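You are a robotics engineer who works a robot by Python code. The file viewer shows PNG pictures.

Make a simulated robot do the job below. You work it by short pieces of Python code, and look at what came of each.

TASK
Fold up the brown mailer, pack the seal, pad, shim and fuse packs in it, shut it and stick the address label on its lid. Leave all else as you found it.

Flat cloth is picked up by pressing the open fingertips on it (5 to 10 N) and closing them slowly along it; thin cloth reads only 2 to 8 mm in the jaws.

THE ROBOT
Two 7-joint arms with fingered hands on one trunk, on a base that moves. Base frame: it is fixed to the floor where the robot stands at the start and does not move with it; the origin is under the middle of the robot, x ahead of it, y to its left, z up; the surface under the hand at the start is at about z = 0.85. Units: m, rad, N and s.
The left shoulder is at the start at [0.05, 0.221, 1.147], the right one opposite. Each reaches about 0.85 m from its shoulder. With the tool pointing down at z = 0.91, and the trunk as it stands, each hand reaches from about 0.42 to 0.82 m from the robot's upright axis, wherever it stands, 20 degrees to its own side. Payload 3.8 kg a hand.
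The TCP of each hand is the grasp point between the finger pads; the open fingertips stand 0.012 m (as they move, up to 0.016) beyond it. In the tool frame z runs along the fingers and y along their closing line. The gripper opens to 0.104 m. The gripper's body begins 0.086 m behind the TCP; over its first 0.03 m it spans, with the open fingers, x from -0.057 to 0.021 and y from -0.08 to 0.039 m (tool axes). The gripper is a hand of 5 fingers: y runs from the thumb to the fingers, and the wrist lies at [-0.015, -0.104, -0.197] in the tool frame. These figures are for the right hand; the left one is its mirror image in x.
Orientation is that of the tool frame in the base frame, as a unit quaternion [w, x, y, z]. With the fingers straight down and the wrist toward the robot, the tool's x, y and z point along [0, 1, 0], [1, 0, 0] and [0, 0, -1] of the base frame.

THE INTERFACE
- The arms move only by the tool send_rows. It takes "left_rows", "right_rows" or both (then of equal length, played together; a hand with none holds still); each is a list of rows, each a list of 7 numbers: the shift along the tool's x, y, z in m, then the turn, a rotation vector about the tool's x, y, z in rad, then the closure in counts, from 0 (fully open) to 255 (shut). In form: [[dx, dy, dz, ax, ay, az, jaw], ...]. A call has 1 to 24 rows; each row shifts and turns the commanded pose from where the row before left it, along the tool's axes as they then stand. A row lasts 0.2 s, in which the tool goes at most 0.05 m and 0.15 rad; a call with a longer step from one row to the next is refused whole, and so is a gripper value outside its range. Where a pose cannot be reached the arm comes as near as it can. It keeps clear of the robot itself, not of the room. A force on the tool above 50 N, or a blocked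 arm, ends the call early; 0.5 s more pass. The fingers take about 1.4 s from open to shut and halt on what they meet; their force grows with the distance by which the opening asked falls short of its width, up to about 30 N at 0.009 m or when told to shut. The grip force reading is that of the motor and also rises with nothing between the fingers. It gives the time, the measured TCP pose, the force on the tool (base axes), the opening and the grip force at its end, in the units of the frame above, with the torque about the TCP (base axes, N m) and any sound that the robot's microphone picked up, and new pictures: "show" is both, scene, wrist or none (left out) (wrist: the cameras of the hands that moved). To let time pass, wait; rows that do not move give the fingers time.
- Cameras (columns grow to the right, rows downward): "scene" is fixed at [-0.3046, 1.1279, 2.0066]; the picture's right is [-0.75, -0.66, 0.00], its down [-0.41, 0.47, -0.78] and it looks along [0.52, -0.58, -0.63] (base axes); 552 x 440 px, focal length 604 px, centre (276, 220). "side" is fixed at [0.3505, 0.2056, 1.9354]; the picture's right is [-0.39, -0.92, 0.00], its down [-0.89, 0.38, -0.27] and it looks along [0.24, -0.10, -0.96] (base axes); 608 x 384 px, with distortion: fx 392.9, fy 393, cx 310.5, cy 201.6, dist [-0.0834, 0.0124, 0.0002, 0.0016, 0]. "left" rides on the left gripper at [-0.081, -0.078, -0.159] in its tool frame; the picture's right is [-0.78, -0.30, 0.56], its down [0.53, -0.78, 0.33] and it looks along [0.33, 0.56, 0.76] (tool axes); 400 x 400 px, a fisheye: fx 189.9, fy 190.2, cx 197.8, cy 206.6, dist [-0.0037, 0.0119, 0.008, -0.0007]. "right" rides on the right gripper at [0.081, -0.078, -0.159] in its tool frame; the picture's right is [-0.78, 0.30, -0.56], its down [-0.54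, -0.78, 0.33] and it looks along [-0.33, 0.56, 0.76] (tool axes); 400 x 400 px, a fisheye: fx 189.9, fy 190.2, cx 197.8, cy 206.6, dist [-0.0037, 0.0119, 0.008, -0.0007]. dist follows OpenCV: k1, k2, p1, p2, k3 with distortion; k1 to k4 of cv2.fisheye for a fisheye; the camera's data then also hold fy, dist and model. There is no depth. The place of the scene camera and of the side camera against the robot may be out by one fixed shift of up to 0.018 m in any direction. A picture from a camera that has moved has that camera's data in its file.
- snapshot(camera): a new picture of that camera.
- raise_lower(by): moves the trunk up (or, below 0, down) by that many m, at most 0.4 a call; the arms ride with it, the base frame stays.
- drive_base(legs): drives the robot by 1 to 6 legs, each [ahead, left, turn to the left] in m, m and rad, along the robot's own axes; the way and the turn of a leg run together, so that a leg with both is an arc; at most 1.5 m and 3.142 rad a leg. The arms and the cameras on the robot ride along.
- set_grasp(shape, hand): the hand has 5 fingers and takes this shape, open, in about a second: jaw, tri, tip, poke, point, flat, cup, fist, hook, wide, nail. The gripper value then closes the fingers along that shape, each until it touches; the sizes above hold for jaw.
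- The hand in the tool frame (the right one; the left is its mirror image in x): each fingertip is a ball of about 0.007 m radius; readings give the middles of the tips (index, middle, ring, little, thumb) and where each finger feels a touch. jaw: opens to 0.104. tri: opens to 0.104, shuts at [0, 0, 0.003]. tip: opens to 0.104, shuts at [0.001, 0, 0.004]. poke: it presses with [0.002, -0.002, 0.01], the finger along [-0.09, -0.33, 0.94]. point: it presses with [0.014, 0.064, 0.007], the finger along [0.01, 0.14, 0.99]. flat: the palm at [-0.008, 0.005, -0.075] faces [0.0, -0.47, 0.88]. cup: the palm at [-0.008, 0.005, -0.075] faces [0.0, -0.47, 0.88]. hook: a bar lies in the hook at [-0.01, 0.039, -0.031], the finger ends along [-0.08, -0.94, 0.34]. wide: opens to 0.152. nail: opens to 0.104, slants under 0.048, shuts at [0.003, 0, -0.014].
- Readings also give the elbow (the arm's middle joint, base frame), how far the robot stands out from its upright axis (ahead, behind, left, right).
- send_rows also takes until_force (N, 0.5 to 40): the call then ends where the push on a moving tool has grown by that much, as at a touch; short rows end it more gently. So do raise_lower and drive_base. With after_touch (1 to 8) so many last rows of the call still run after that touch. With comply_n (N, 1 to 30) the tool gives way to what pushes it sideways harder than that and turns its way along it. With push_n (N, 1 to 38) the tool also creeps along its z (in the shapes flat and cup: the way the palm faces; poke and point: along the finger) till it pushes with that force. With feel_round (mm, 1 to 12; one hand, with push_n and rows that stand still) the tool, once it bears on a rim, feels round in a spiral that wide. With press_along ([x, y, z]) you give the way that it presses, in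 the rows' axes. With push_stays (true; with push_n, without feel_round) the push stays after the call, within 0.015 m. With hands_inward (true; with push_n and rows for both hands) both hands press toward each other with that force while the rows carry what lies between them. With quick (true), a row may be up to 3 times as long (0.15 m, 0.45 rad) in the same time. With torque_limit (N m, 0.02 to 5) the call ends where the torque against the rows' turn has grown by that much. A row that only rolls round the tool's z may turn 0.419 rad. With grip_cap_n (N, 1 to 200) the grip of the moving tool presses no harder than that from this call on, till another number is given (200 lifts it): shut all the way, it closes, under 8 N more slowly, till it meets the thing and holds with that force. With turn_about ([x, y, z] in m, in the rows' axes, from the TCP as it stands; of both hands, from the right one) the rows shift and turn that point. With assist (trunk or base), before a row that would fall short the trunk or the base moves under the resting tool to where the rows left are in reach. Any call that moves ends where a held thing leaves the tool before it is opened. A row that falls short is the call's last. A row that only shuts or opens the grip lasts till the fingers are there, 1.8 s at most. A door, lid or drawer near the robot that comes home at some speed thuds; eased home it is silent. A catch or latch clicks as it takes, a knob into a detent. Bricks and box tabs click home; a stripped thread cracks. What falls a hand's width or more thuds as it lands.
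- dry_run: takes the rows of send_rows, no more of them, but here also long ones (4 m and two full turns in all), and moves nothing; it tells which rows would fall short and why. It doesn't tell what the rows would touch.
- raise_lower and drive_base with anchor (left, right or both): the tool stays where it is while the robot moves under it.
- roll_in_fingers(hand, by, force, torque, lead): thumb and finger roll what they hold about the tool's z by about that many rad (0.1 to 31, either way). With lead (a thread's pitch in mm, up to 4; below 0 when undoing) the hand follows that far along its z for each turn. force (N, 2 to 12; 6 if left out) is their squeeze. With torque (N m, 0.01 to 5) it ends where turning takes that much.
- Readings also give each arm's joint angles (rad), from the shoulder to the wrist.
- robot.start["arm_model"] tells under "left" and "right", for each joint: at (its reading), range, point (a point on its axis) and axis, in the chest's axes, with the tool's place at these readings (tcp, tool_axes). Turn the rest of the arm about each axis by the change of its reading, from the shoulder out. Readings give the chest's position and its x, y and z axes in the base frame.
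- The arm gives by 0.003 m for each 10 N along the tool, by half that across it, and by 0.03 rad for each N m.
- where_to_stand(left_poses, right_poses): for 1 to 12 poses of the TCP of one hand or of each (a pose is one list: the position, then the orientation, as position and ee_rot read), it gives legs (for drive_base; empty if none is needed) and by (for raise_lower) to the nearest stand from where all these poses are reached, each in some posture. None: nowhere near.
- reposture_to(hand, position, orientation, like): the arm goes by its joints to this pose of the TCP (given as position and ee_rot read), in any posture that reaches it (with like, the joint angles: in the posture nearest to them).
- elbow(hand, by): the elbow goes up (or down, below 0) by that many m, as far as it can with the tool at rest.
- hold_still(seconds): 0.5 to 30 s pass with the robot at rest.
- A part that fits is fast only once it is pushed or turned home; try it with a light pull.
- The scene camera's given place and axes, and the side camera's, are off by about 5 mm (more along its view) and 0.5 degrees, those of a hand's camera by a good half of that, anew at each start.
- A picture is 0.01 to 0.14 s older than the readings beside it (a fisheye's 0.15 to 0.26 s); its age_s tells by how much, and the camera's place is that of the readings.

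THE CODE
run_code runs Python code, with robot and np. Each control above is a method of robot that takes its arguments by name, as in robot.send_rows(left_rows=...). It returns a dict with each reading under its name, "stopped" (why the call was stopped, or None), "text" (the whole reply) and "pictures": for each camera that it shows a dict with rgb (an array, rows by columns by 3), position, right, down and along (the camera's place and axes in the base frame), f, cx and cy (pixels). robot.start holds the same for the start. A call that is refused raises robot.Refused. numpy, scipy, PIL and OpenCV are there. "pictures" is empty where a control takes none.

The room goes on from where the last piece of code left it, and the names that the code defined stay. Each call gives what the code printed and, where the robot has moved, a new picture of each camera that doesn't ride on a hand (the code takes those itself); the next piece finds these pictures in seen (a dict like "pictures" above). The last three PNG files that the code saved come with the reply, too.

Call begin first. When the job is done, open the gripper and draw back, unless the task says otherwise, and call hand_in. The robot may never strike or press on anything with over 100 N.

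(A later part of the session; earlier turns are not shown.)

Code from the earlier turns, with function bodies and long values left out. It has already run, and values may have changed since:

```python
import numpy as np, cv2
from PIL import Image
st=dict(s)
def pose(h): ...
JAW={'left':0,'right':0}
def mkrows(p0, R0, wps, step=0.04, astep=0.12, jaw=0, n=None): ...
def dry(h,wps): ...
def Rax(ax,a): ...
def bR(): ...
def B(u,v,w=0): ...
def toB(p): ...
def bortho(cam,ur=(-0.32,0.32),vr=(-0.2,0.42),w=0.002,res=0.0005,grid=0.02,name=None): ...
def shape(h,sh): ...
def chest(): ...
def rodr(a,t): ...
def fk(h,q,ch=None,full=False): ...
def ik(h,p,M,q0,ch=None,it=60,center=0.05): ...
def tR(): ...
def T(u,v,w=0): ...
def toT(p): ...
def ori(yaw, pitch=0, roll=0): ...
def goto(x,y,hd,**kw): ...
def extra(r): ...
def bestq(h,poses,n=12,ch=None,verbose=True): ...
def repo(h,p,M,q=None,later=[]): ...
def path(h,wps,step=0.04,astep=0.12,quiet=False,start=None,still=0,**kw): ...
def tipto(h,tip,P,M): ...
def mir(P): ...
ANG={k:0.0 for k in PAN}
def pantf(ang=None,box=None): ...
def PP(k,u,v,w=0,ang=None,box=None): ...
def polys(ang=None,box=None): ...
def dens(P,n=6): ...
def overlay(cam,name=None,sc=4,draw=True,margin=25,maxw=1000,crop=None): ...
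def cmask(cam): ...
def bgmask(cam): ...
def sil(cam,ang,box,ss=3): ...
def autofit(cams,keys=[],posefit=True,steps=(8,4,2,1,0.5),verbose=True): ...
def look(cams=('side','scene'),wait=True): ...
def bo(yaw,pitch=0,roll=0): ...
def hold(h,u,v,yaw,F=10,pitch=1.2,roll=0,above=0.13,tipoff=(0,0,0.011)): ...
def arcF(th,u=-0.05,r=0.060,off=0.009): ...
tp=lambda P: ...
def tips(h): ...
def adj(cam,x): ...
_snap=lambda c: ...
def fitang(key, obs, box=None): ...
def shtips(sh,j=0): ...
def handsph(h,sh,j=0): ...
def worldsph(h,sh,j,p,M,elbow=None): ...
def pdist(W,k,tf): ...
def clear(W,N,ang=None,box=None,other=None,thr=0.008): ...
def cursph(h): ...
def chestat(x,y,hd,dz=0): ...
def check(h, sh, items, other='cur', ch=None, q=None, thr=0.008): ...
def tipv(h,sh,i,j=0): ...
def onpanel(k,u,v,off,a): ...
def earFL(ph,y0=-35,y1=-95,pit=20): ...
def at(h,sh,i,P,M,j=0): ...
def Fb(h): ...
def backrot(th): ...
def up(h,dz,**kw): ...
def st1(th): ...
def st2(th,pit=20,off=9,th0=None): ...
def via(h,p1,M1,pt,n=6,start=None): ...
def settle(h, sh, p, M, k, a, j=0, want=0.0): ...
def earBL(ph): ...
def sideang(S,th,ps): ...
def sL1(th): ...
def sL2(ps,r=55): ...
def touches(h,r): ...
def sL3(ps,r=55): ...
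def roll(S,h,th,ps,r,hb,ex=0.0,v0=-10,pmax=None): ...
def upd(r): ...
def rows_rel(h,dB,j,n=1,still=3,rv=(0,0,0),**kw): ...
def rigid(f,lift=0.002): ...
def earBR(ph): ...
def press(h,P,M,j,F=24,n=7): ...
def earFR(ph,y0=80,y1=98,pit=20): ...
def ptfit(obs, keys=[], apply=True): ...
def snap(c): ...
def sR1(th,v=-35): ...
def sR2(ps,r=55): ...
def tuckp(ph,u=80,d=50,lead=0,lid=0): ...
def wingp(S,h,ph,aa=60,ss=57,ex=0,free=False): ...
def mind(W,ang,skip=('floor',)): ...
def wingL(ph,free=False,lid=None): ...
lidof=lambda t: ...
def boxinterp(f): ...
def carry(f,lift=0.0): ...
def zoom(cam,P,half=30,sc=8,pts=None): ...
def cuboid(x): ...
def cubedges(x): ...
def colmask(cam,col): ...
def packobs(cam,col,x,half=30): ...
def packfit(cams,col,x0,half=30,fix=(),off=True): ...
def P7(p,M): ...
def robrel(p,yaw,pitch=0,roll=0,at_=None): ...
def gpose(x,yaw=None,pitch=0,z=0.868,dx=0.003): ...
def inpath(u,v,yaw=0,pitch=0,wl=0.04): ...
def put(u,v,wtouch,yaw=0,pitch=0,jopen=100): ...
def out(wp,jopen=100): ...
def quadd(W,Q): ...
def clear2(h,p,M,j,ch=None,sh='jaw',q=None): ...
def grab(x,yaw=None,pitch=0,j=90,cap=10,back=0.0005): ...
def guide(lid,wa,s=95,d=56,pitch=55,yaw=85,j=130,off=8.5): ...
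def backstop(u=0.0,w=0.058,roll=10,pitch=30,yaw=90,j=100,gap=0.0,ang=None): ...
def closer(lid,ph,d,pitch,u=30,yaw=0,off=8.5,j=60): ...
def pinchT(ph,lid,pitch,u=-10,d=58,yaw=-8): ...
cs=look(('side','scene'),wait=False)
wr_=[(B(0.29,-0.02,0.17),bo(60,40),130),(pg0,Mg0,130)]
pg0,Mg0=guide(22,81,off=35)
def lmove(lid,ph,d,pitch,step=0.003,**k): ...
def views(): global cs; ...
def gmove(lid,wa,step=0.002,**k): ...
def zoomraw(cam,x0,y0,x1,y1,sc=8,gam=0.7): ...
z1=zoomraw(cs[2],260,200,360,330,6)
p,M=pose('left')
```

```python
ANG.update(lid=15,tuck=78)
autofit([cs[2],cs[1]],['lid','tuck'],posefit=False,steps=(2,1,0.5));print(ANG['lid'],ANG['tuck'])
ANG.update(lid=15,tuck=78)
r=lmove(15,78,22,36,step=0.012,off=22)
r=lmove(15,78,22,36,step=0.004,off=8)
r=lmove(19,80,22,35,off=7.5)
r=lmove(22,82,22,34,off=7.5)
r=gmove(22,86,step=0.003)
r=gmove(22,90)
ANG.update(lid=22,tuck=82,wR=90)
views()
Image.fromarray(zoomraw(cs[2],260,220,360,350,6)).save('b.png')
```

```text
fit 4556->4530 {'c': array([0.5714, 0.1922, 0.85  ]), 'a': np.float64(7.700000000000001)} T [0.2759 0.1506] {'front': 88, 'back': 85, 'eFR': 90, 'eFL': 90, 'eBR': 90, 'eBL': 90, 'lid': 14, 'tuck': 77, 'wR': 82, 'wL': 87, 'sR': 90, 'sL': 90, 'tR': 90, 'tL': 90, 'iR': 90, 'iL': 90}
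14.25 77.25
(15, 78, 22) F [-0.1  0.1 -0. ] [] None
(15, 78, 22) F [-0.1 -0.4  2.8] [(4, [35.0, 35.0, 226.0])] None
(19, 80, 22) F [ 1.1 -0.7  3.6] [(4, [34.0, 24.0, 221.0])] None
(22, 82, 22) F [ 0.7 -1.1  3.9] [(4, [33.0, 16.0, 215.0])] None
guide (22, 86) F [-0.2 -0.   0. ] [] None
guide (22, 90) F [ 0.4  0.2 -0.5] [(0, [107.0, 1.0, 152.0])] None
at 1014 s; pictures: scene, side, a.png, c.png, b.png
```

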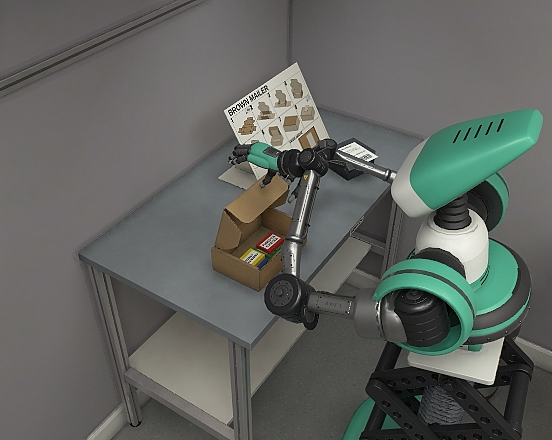

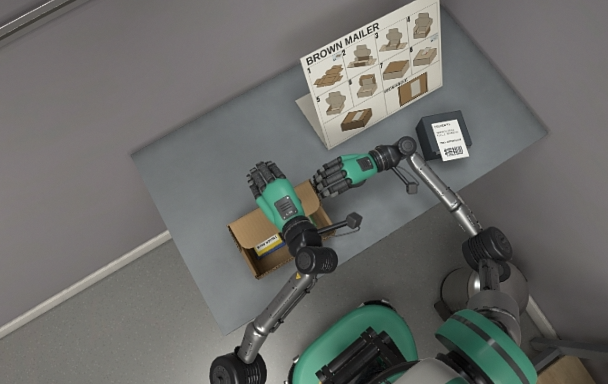

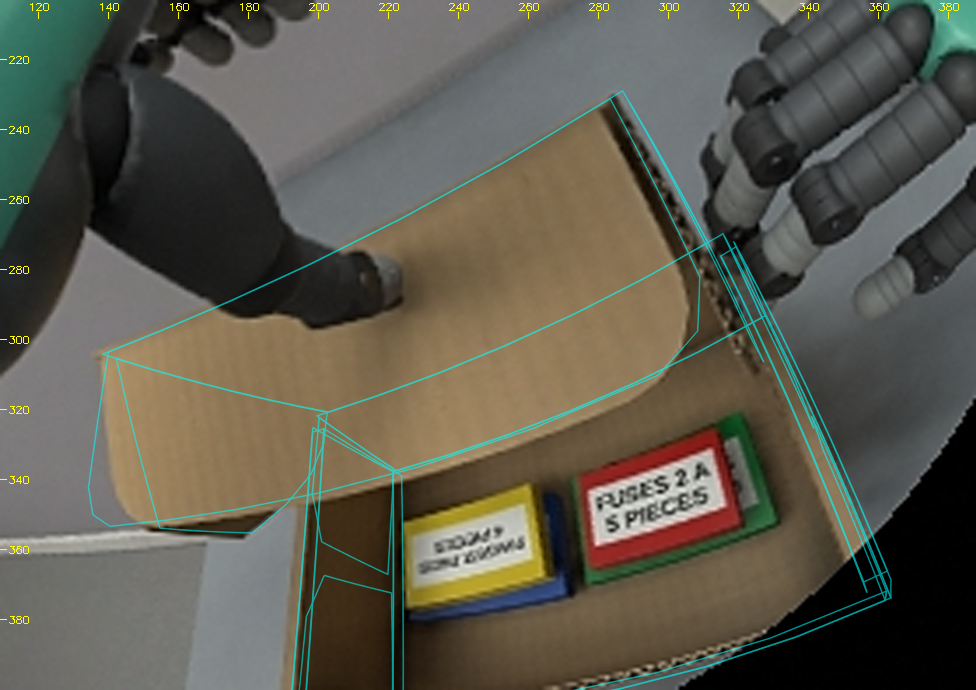

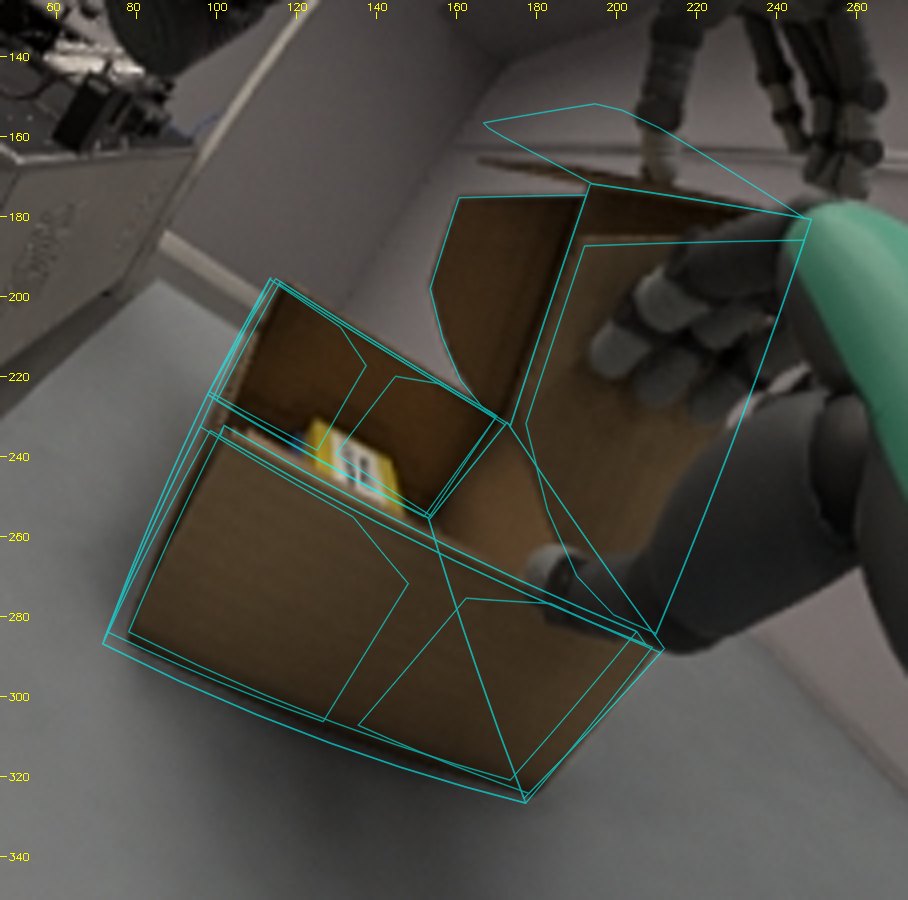

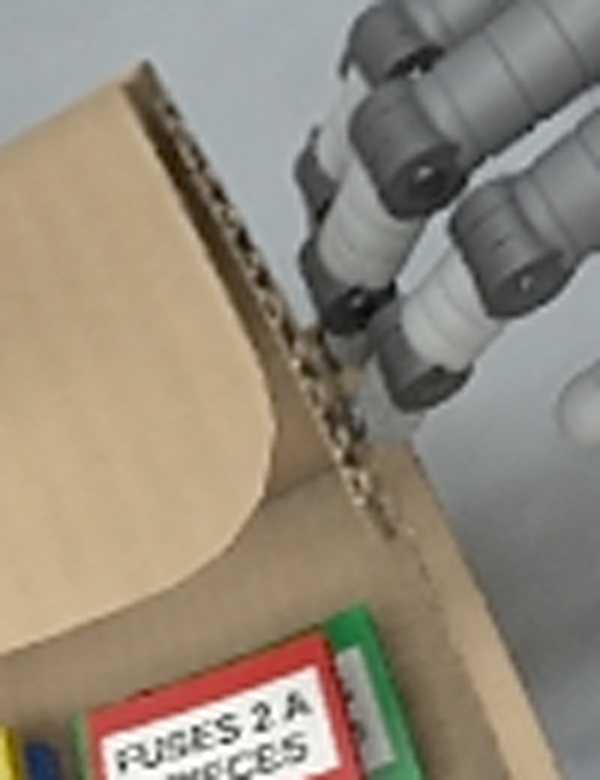

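```python
def both(L,R,n,jl,jr,still=3,**kw):
    rl=mkrows(*pose('left'),[(L[0],L[1],jl,n)]);rr_=mkrows(*pose('right'),[(R[0],R[1],jr,n)])
    rl+=[[0]*6+[jl]]*still;rr_+=[[0]*6+[jr]]*still
    r=upd(robot.send_rows(left_rows=rl,right_rows=rr_,**kw));JAW['left']=jl;JAW['right']=jr
    print('L',Fb('left'),touches('left',r),'R',Fb('right'),touches('right',r),r['stopped']);return r
for lid,pt in [(27,31),(32,28),(37,25)]:
    r=both(closer(lid,83,22,pt,off=8),guide(lid,90,s=100),5,60,130)
ANG.update(lid=38,tuck=90,wR=90,wL=89)
views()
```

```text
L [ 0.4 -0.4  3.1] [(4, [32.0, 2.0, 210.0])] R [0.4 0.2 0. ] [(0, [107.0, -8.0, 150.0])] None
L [-0.1 -0.3  3. ] [(4, [31.0, -7.0, 203.0])] R [ 0.2 -0.1  0.1] [] None
L [ 0.1 -0.5  2.3] [(4, [33.0, -17.0, 195.0])] R [0.3 0.1 0.1] [] None
at 1020 s; pictures: scene, side, a.png, c.png, b.png
```

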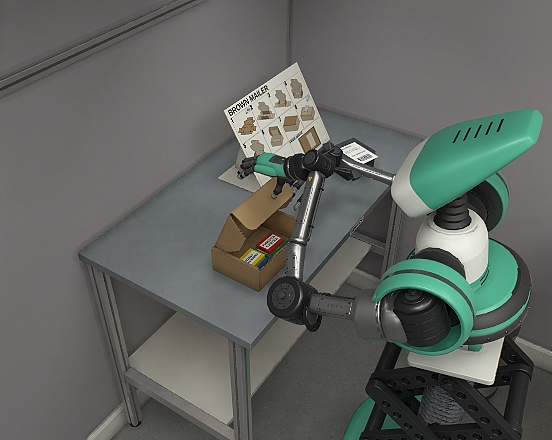

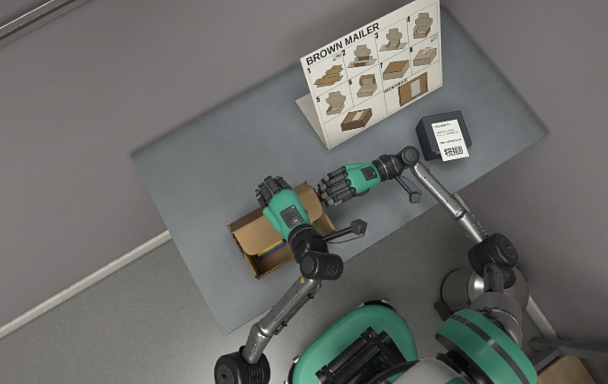

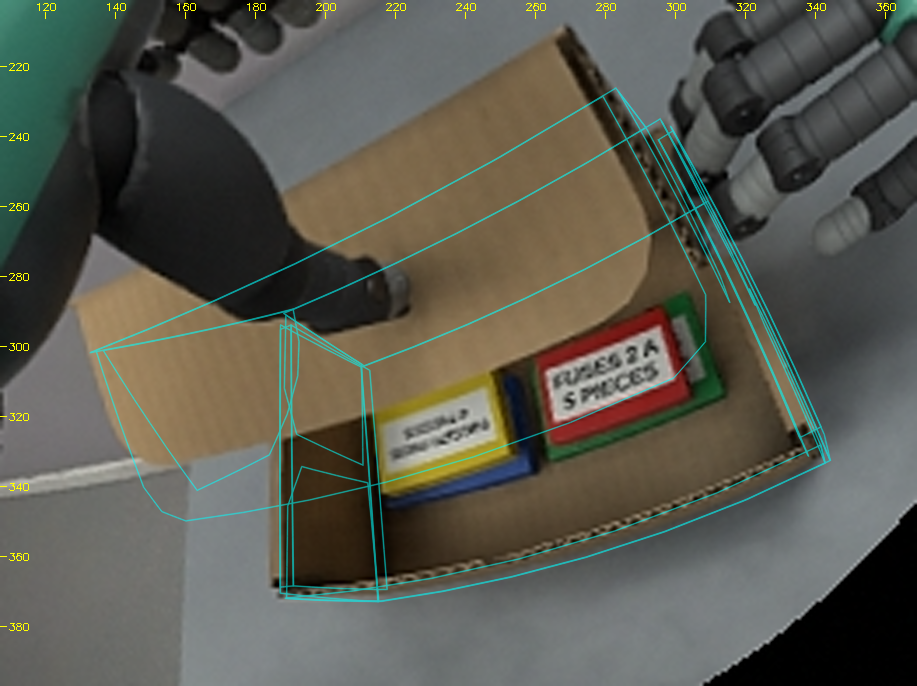

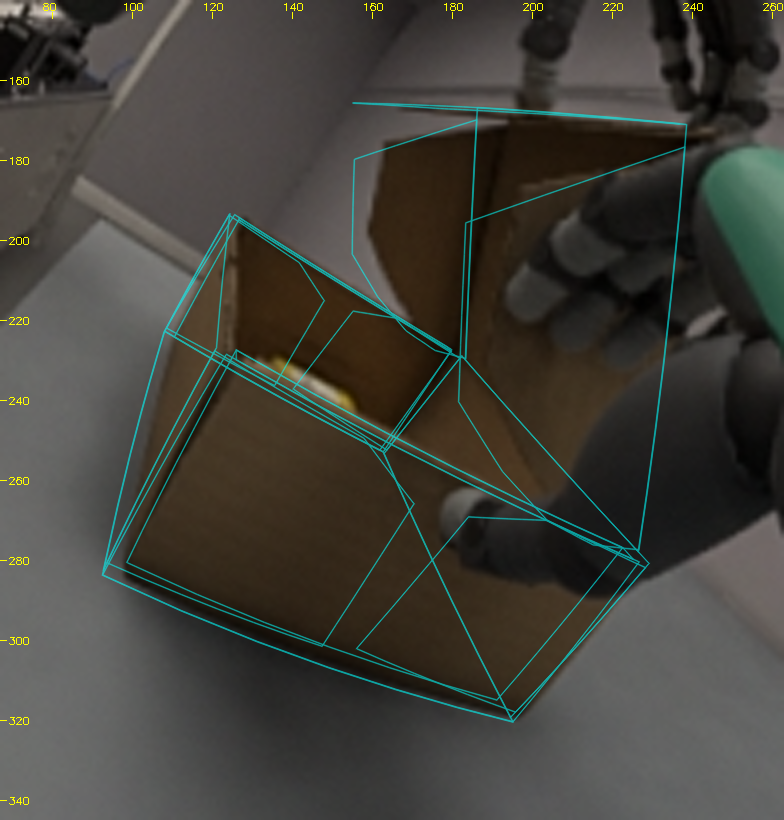

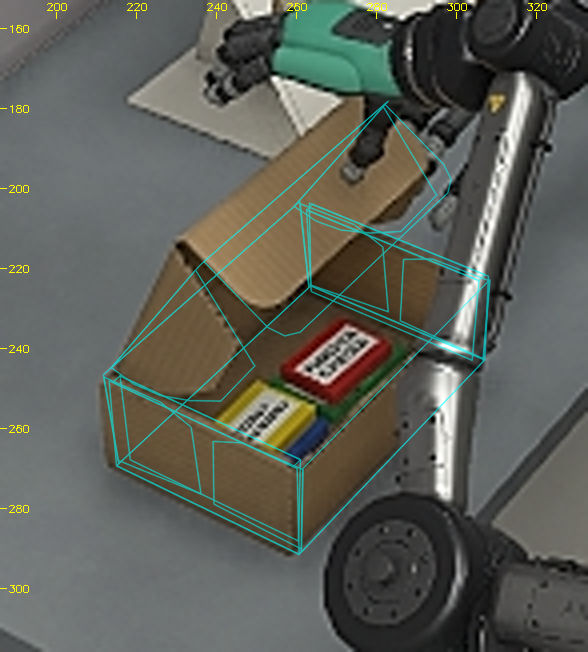

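```python
ANG.update(lid=30,tuck=94)
autofit([cs[2],cs[1],cs[3]],['lid','tuck'],posefit=False,steps=(2,1,0.5));print(ANG['lid'],ANG['tuck'])
overlay(cs[2],'a.png')
Image.fromarray(np.hstack([zoomraw(cs[1],200,210,270,280,9),zoomraw(cs[3],140,180,210,250,9,0.55)])).save('b.png')
print(st['left_fingertips'],tips('left'),st['left_joint angles'],st['left_elbow'])
def cage(lid,ph,d,j,u=32,off=8.0,offf=8.0,yaw=0):
    # thumb on the tuck at d, middle finger on the lid; returns pose
    from scipy.optimize import brentq
    ang=dict(ANG,lid=lid,tuck=ph);Rp,tp_=pantf(ang)['lid']
    def f(pt):
        p,M=at('left','jaw',4,onpanel('tuck',u,306+d,off,ang),bo(yaw,pt),j)
        return -((p+M@tipv('left','jaw',1,j)-tp_)@Rp)[2]-offf
    pt=brentq(f,-50,50);p,M=at('left','jaw',4,onpanel('tuck',u,306+d,off,ang),bo(yaw,pt),j)
    s=((p+M@tipv('left','jaw',1,j)-tp_)@Rp)[1]*1000-156
    return p,M,pt,s
q=np.array(st['left_joint angles'])
for lid,ph,d,j in [(30,94,42,120),(30,94,42,135),(30,94,42,150),(40,92,42,135),(50,92,44,135),(58,103,48,135),(58,103,48,110),(66,100,48,135)]:
    p,M,pt,s=cage(lid,ph,d,j);print((lid,ph,d,j),'pitch %.0f s %.0f'%(pt,s),end=' ');check('left','jaw',[('',p,M,j,{'lid':lid,'tuck':ph})],thr=0.006)
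p,M,pt,s=cage(30,94,42,140);print(dry('left',[(p,M)]))
```

```text
fit 6650->6573 {'c': array([0.5714, 0.1922, 0.85  ]), 'a': np.float64(7.700000000000001)} T [0.2759 0.1506] {'front': 88, 'back': 85, 'eFR': 90, 'eFL': 90, 'eBR': 90, 'eBL': 90, 'lid': 30, 'tuck': 98, 'wR': 90, 'wL': 89, 'sR': 90, 'sL': 90, 'tR': 90, 'tL': 90, 'iR': 90, 'iL': 90}
30.0 98.5
[[-0.0059, 0.0467, 0.0035], [0.0112, 0.047, 0.0034], [0.0272, 0.0463, -0.0006], [0.0429, 0.0474, -0.0138], [0.0003, -0.0479, 0.0029]] [[ 0.0356  0.0672  0.2421]
 [ 0.0185  0.0673  0.2423]
 [ 0.0025  0.0649  0.2457]
 [-0.0132  0.0603  0.2581]
 [ 0.0298 -0.0189  0.2028]] [1.306, 0.01, -0.937, 1.738, 0.134, -1.669, 0.892] [0.2911, 0.3936, 1.0253]
Traceback (most recent call last):
  File "code145", line 18, in <module>
    p,M,pt,s=cage(lid,ph,d,j);print((lid,ph,d,j),'pitch %.0f s %.0f'%(pt,s),end=' ');check('left','jaw',[('',p,M,j,{'lid':lid,'tuck':ph})],thr=0.006)
             ~~~~^^^^^^^^^^^^
  File "code145", line 13, in cage
    pt=brentq(f,-50,50);p,M=at('left','jaw',4,onpanel('tuck',u,306+d,off,ang),bo(yaw,pt),j)
ValueError: f(a) and f(b) must have different signs
at 1020 s; pictures: a.png, b.png
```

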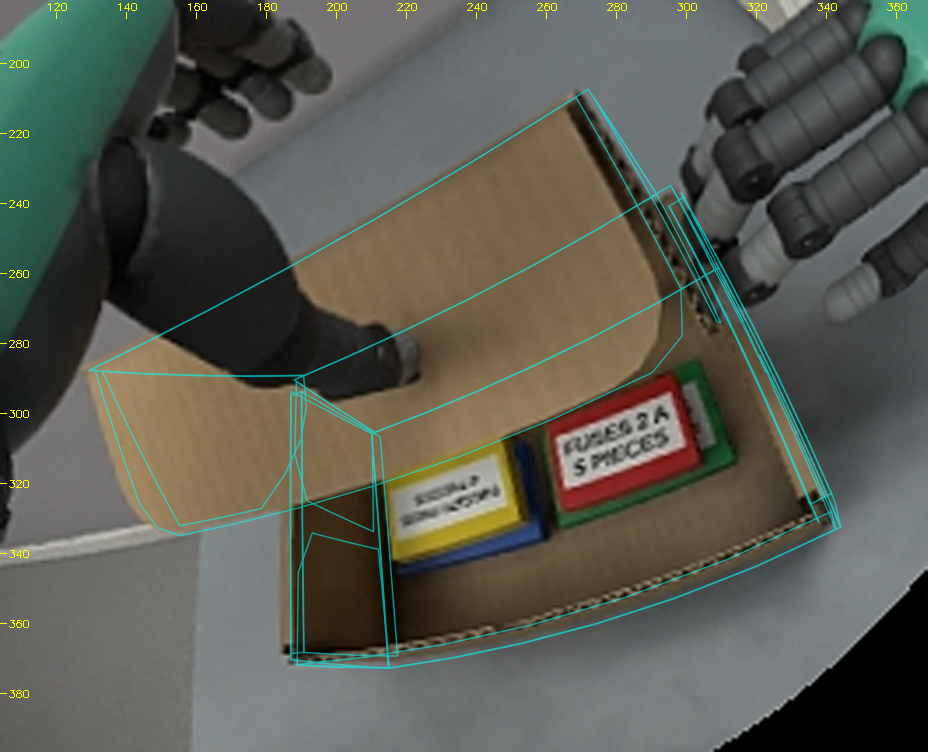

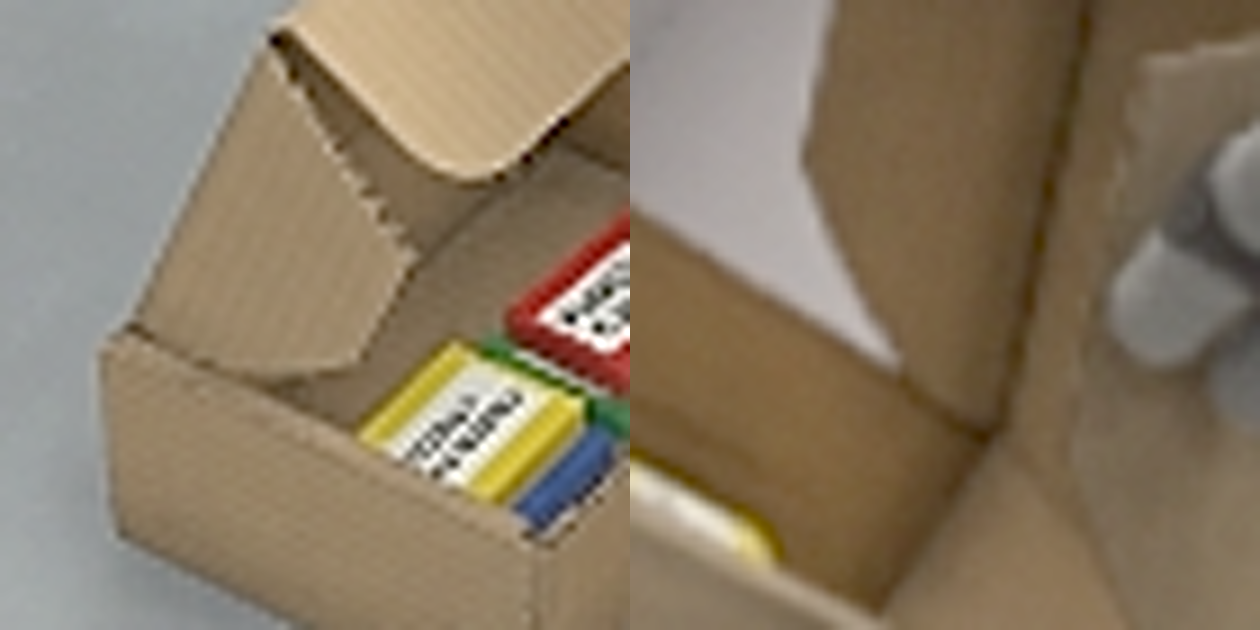

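```python
ANG.update(lid=30,tuck=97)
def cage(lid,ph,d,j,u=32,off=8.0,offf=8.0,yaw=0):
    from scipy.optimize import brentq
    ang=dict(ANG,lid=lid,tuck=ph);Rp,tp_=pantf(ang)['lid']
    def f(pt):
        p,M=at('left','jaw',4,onpanel('tuck',u,306+d,off,ang),bo(yaw,pt),j)
        return -((p+M@tipv('left','jaw',1,j)-tp_)@Rp)[2]-offf/1000
    pt=brentq(f,-50,60);p,M=at('left','jaw',4,onpanel('tuck',u,306+d,off,ang),bo(yaw,pt),j)
    s=((p+M@tipv('left','jaw',1,j)-tp_)@Rp)[1]*1000-156
    return p,M,pt,s
def inpanel(k,P,ang=None):
    Rp,tp_=pantf(ang)[k];return ((np.array(P)-tp_)@Rp*1000).round(1)
print(inpanel('tuck',B(*tips('left')[4]))-[0,306,0])
for lid,ph,d,j in [(30,97,40,120),(30,97,40,135),(30,97,40,150),(40,94,42,135),(50,92,44,135),(58,103,48,135),(58,103,48,110),(66,100,48,135)]:
    p,M,pt,s=cage(lid,ph,d,j);print((lid,ph,d,j),'pitch %.0f s %.0f'%(pt,s),end=' ');check('left','jaw',[('',p,M,j,{'lid':lid,'tuck':ph})],thr=0.006)
p,M,pt,s=cage(30,97,40,140);print(dry('left',[(p,M)]))
```

```text
[ 29.8  40.2 -10. ]
(30, 97, 40, 120) pitch -19 s 103  ik 0.29 ['lid-tip0 -1', 'tuck-tip4 -1']
(30, 97, 40, 135) pitch -14 s 112  ik 0.31 ['lid-tip0 -1', 'tuck-tip4 -1']
Traceback (most recent call last):
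  File "code146", line 15, in <module>
    p,M,pt,s=cage(lid,ph,d,j);print((lid,ph,d,j),'pitch %.0f s %.0f'%(pt,s),end=' ');check('left','jaw',[('',p,M,j,{'lid':lid,'tuck':ph})],thr=0.006)
             ~~~~^^^^^^^^^^^^
  File "code146", line 8, in cage
    pt=brentq(f,-50,60);p,M=at('left','jaw',4,onpanel('tuck',u,306+d,off,ang),bo(yaw,pt),j)
ValueError: f(a) and f(b) must have different signs
at 1020 s; pictures: none, as the robot has not moved
```

```python
def cage(lid,ph,d,s,u=30,off=9.5,offf=8.5,yaw=0):
    ang=dict(ANG,lid=lid,tuck=ph)
    A=toB(onpanel('tuck',u,306+d,off,ang));F_=toB(onpanel('lid',u,156+s,offf,ang))
    dv,dw=(F_-A)[1:];dist=np.hypot(dv,dw);j=float(np.clip(255*(0.1175-dist)/0.1025,0,255))
    pt=np.degrees(np.arctan2(dw,dv))+np.degrees(0.001/dist)
    p,M=at('left','jaw',4,B(*A),bo(yaw,pt),j);return p,M,j,pt
for a in [(30,97,40,118),(30,97,40,112),(36,95,40,115),(42,92,40,112),(50,92,42,110),(58,103,46,105),(58,103,50,95),(66,100,48,105)]:
    p,M,j,pt=cage(*a);print(a,'j %.0f pitch %.0f'%(j,pt),end=' ');check('left','jaw',[('',p,M,j,{'lid':a[0],'tuck':a[1]})],thr=0.008)
p,M,j,pt=cage(30,97,40,115);print(dry('left',[(p,M)]))
```

```text
(30, 97, 40, 118) j 140 pitch -11  ik 0.31 ['lid-tip0 0', 'tuck-tip4 1']
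(30, 97, 40, 112) j 130 pitch -15  ik 0.30 ['lid-tip0 0', 'tuck-tip4 1']
(36, 95, 40, 115) j 133 pitch -8  ik 0.31 ['lid-tip0 0', 'tuck-tip4 0']
(42, 92, 40, 112) j 125 pitch -6  ik 0.31 ['lid-tip0 0', 'tuck-tip4 1']
(50, 92, 42, 110) j 118 pitch 2  ik 0.30 ['lid-tip0 0', 'tuck-tip4 0']
(58, 103, 46, 105) j 116 pitch 15  ik 0.29 ['lid-tip0 -1', 'tuck-tip4 0']
(58, 103, 50, 95) j 94 pitch 12  ik 0.29 ['lid-tip0 -1', 'tuck-tip4 0']
(66, 100, 48, 105) j 109 pitch 23  ik 0.32 ['lid-tip0 -1', 'tuck-tip4 1']
every row is in reach
left fingertips at the last pose, as now bent (base frame): [[0.633, 0.165, 1.032], [0.631, 0.182, 1.033], [0.63, 0.198, 1.036], [0.631, 0.214, 1.05], [0.541, 0.159, 1.054]]
at 1020 s; pictures: scene, side
```

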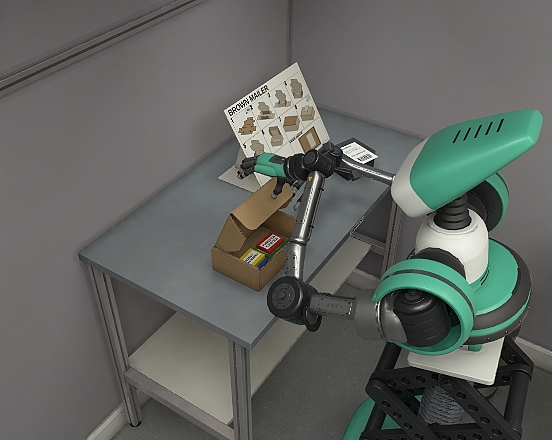

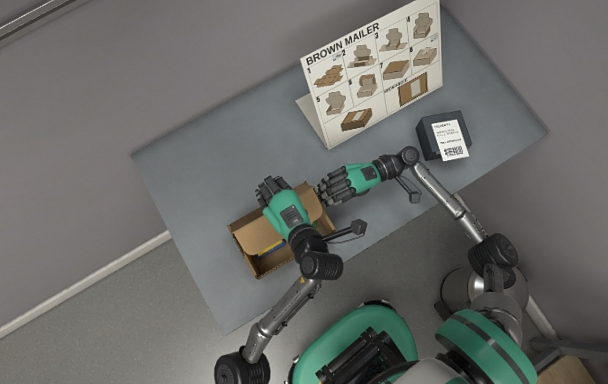

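```python
def thumbwps(A0,pt0,j0,A1,pt1,j1,n,yaw=0):
    w=[];jl=j0
    for i in range(1,n+1):
        f=i/n;j=j0+(j1-j0)*f
        if abs(j-jl)<8 and i<n: j=jl
        jl=j
        p,M=at('left','jaw',4,A0+(A1-A0)*f,bo(yaw,pt0+(pt1-pt0)*f),j);w.append((p,M,j,1))
    return w
def curthumb():
    p,M=pose('left');return p+M@tipv('left','jaw',4,JAW['left']),np.degrees(np.arcsin(M[2,1]))
A0,pt0=curthumb();print(toB(A0),pt0)
r=path('left',thumbwps(A0,pt0,60,A0,-12,60,20),still=3,quiet=True);print(Fb('left'),touches('left',r),r['stopped'],(tips('left')*1000).round())
r=path('left',thumbwps(A0,-12,60,A0,-12,124,8),still=3,quiet=True);print(Fb('left'),touches('left',r),r['stopped'],(tips('left')*1000).round())
print(st['left_joint angles'],st['left_elbow'])
views()
```

```text
[ 0.0308 -0.018   0.204 ] 24.885963686919162
[-0.2 -0.6  1.7] [(4, [29.0, -18.0, 197.0])] None [[ 36.  70. 183.]
 [ 19.  71. 183.]
 [  3.  71. 187.]
 [-13.  75. 200.]
 [ 29. -22. 203.]]
[-0.1 -0.1  1.5] [(4, [30.0, -17.0, 198.0])] None [[ 36.  49. 188.]
 [ 19.  49. 188.]
 [  3.  50. 191.]
 [-12.  54. 203.]
 [ 29. -21. 203.]]
[1.754, -0.019, -1.166, 1.15, 1.059, -1.693, 0.908] [0.3061, 0.3848, 1.1484]
at 1028 s; pictures: scene, side, a.png, c.png, b.png
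```

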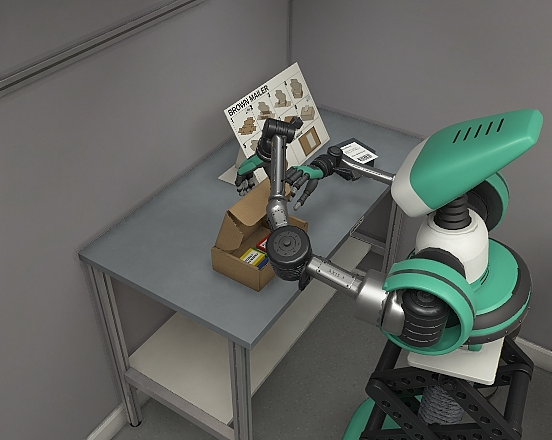

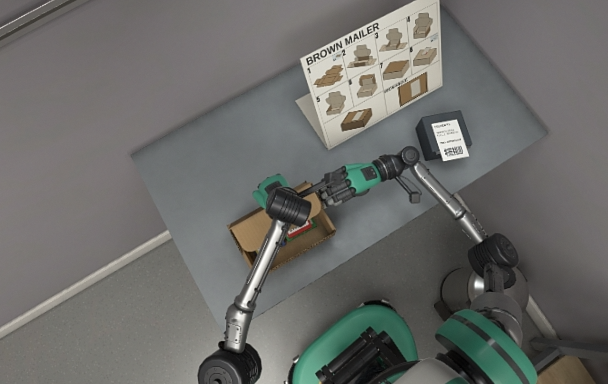

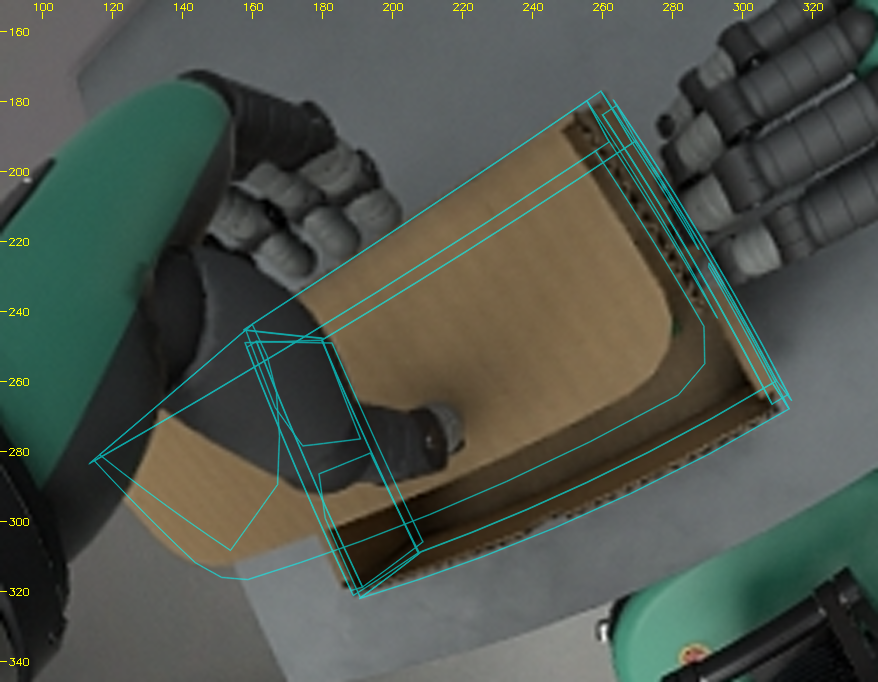

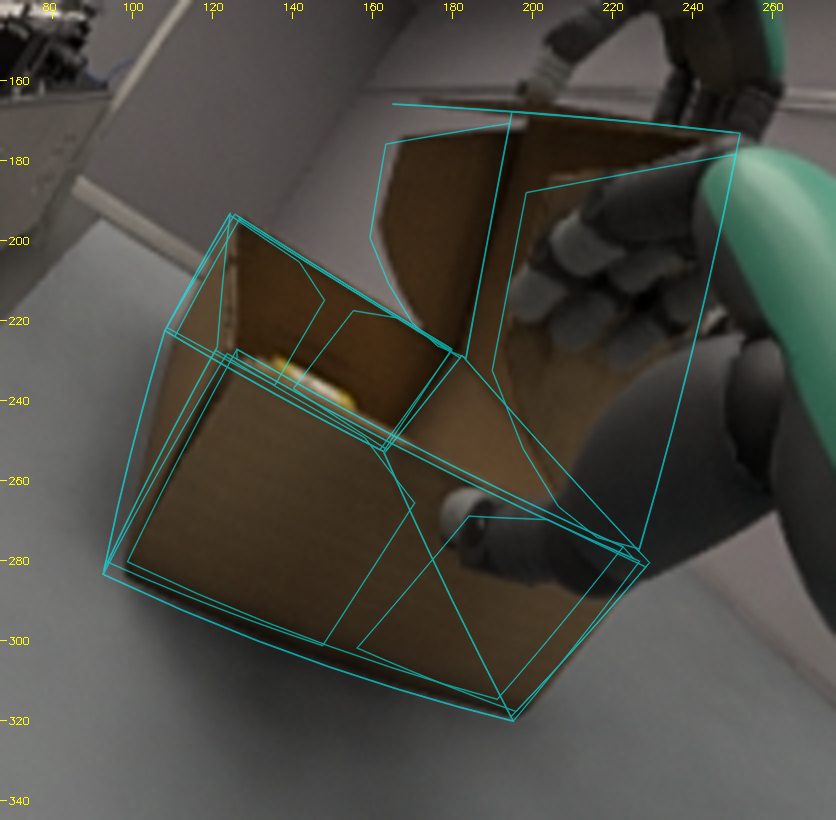

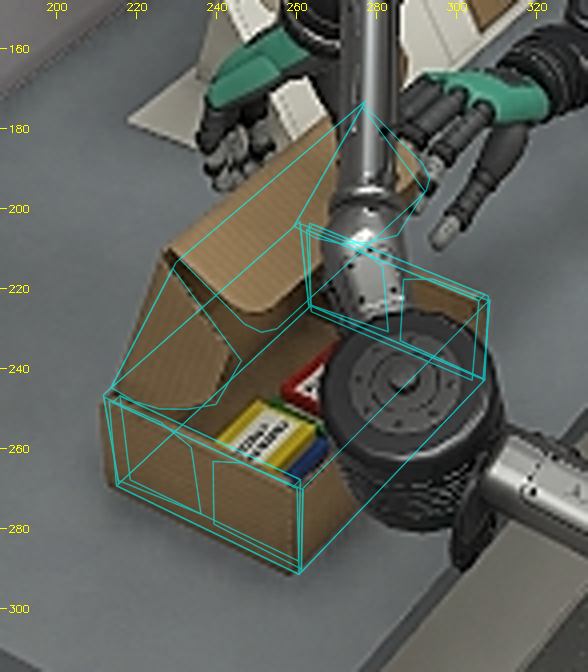

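```python
def lidmoment():
    p,M=pose('left');F=-np.array(Fb('left'));Mm=-bR().T@np.array(st['left_moment']);rB=toB(p)-[0,0.084,0.079]
    return round(float(np.cross(rB,F)[0]+Mm[0]),2)
def cagefix(lid,ph,d,j,u=30,off=9.0,offf=8.5):
    # same as cage, with s found so that the jaw value is j
    ss=np.arange(60,146,0.5);js=np.array([cage(lid,ph,d,s,u,off,offf)[2] for s in ss]);s=ss[np.abs(js-j).argmin()]
    p,M,jj,pt=cage(lid,ph,d,s,u,off,offf);return p,M,s,pt
for lid in (30,34,38):
    p,M,s,pt=cagefix(lid,90,48,124);print(lid,s,round(pt))
    r=both((p,M),guide(lid,90,s=100,d=54),5,124,130);print('   moment',lidmoment())
ANG.update(lid=38,tuck=90)
views()
```

```text
30 122.0 -7
L [0.  0.8 1. ] [(0, [36.0, 36.0, 189.0]), (1, [18.0, 35.0, 189.0]), (4, [29.0, -24.0, 196.0])] R [0.2 0.2 0.3] [(0, [109.0, -11.0, 145.0])] None
   moment 0.18
34 122.0 -3
L [-0.2  0.6  1.9] [(0, [37.0, 27.0, 188.0]), (1, [21.0, 26.0, 188.0]), (4, [31.0, -33.0, 190.0])] R [ 0.2 -0.2  0. ] [] None
   moment 0.25
38 122.0 1
L [0.5 0.3 2.1] [(0, [35.0, 19.0, 185.0]), (4, [30.0, -40.0, 182.0])] R [ 0.3 -0.3  0. ] [] None
   moment 0.26
at 1034 s; pictures: scene, side, a.png, c.png, b.png
```

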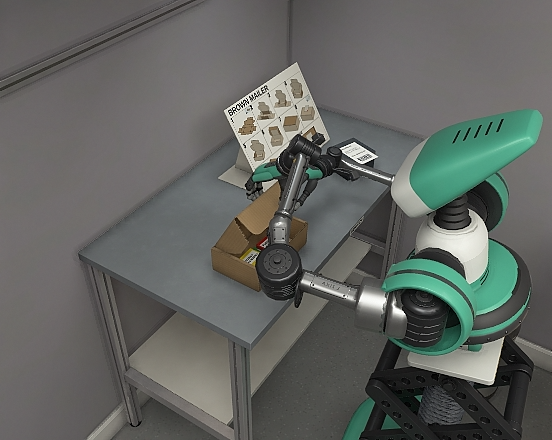

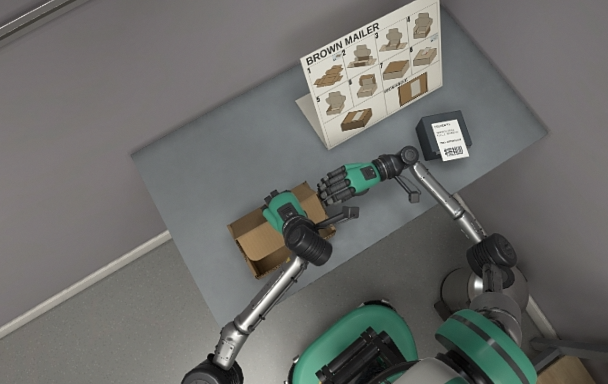

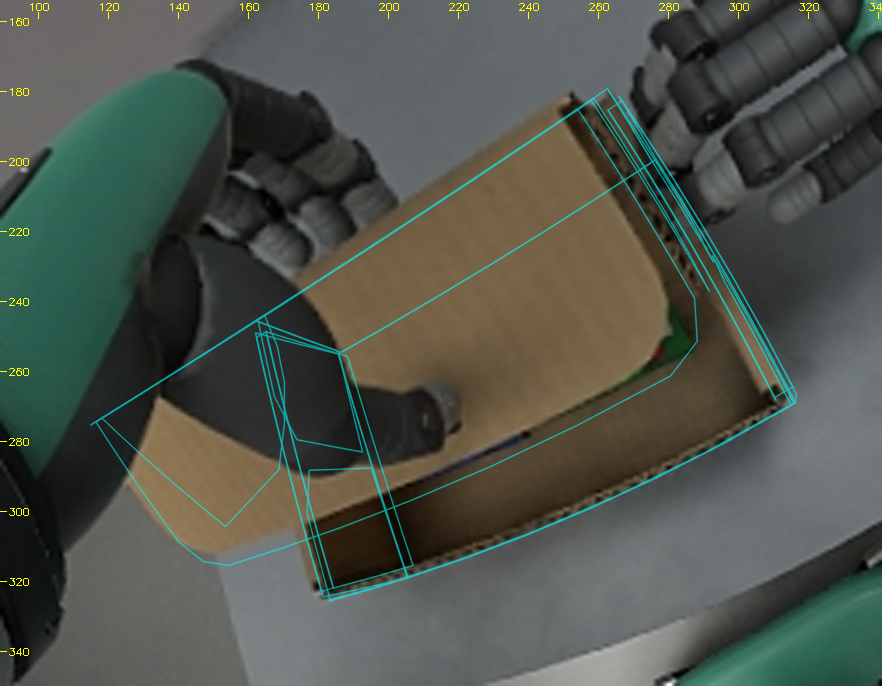

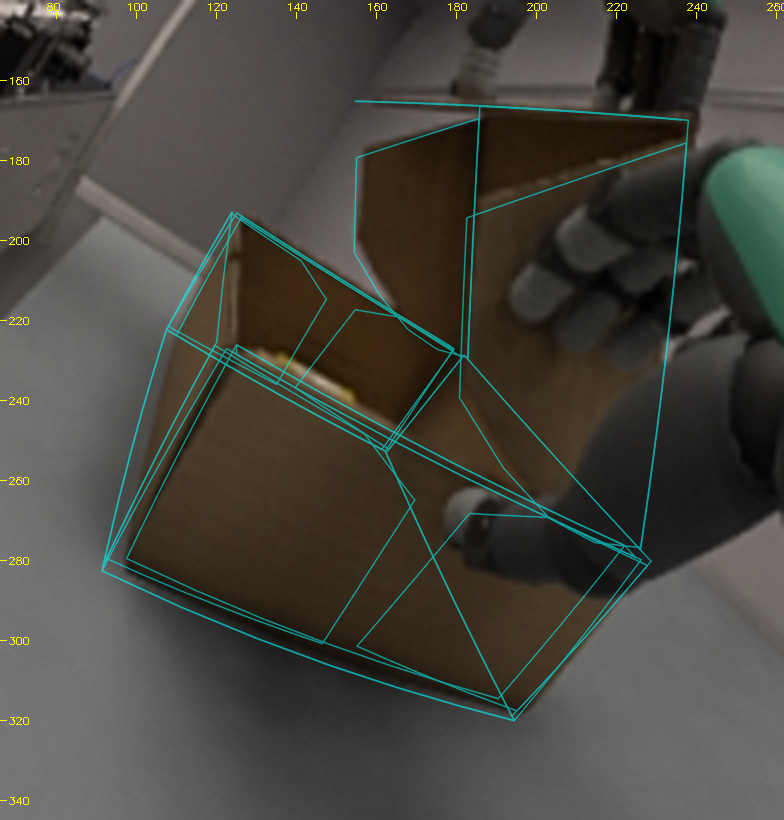

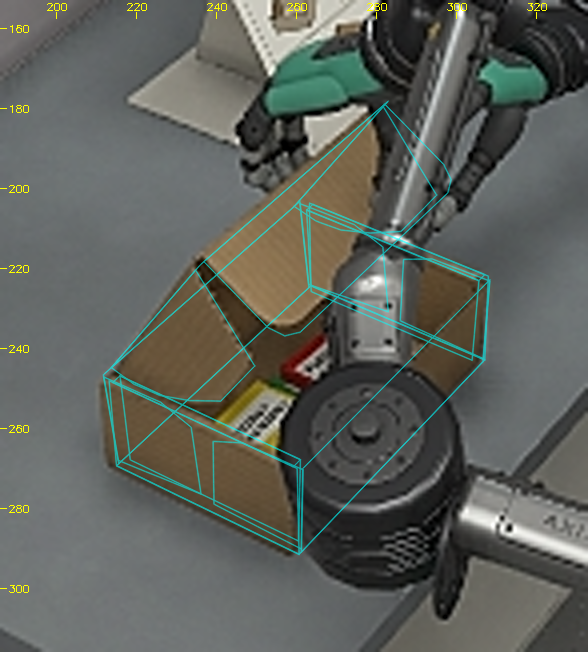

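```python
for lid in (42,46,50):
    p,M,s,pt=cagefix(lid,90,48,124);print(lid,s,round(pt))
    r=both((p,M),guide(lid,89,s=105,d=50),5,124,130);print('   moment',lidmoment())
ANG.update(lid=49,tuck=90)
views()
Image.fromarray(np.hstack([zoomraw(cs[1],200,210,280,290,8),zoomraw(cs[3],130,180,230,280,6.4,0.55)])).save('b.png')
```

```text
42 122.0 5
L [ 0.1 -0.1  2.4] [(0, [35.0, 12.0, 178.0]), (1, [17.0, 11.0, 179.0]), (4, [29.0, -46.0, 172.0])] R [ 0.  -0.5  0.1] [] None
   moment 0.29
46 122.0 9
L [-1.   0.2  2.2] [(0, [37.0, 5.0, 172.0]), (1, [20.0, 6.0, 171.0]), (4, [31.0, -53.0, 161.0])] R [ 0.6 -0.4 -0.7] [(0, [107.0, -27.0, 125.0])] None
   moment 0.27
50 122.0 13
L [0.7 0.5 1.7] [(0, [35.0, -1.0, 169.0]), (1, [19.0, -1.0, 169.0]), (4, [30.0, -58.0, 155.0])] R [-0.2  0.1 -0.4] [] None
   moment 0.28
at 1040 s; pictures: scene, side, a.png, c.png, b.png
```

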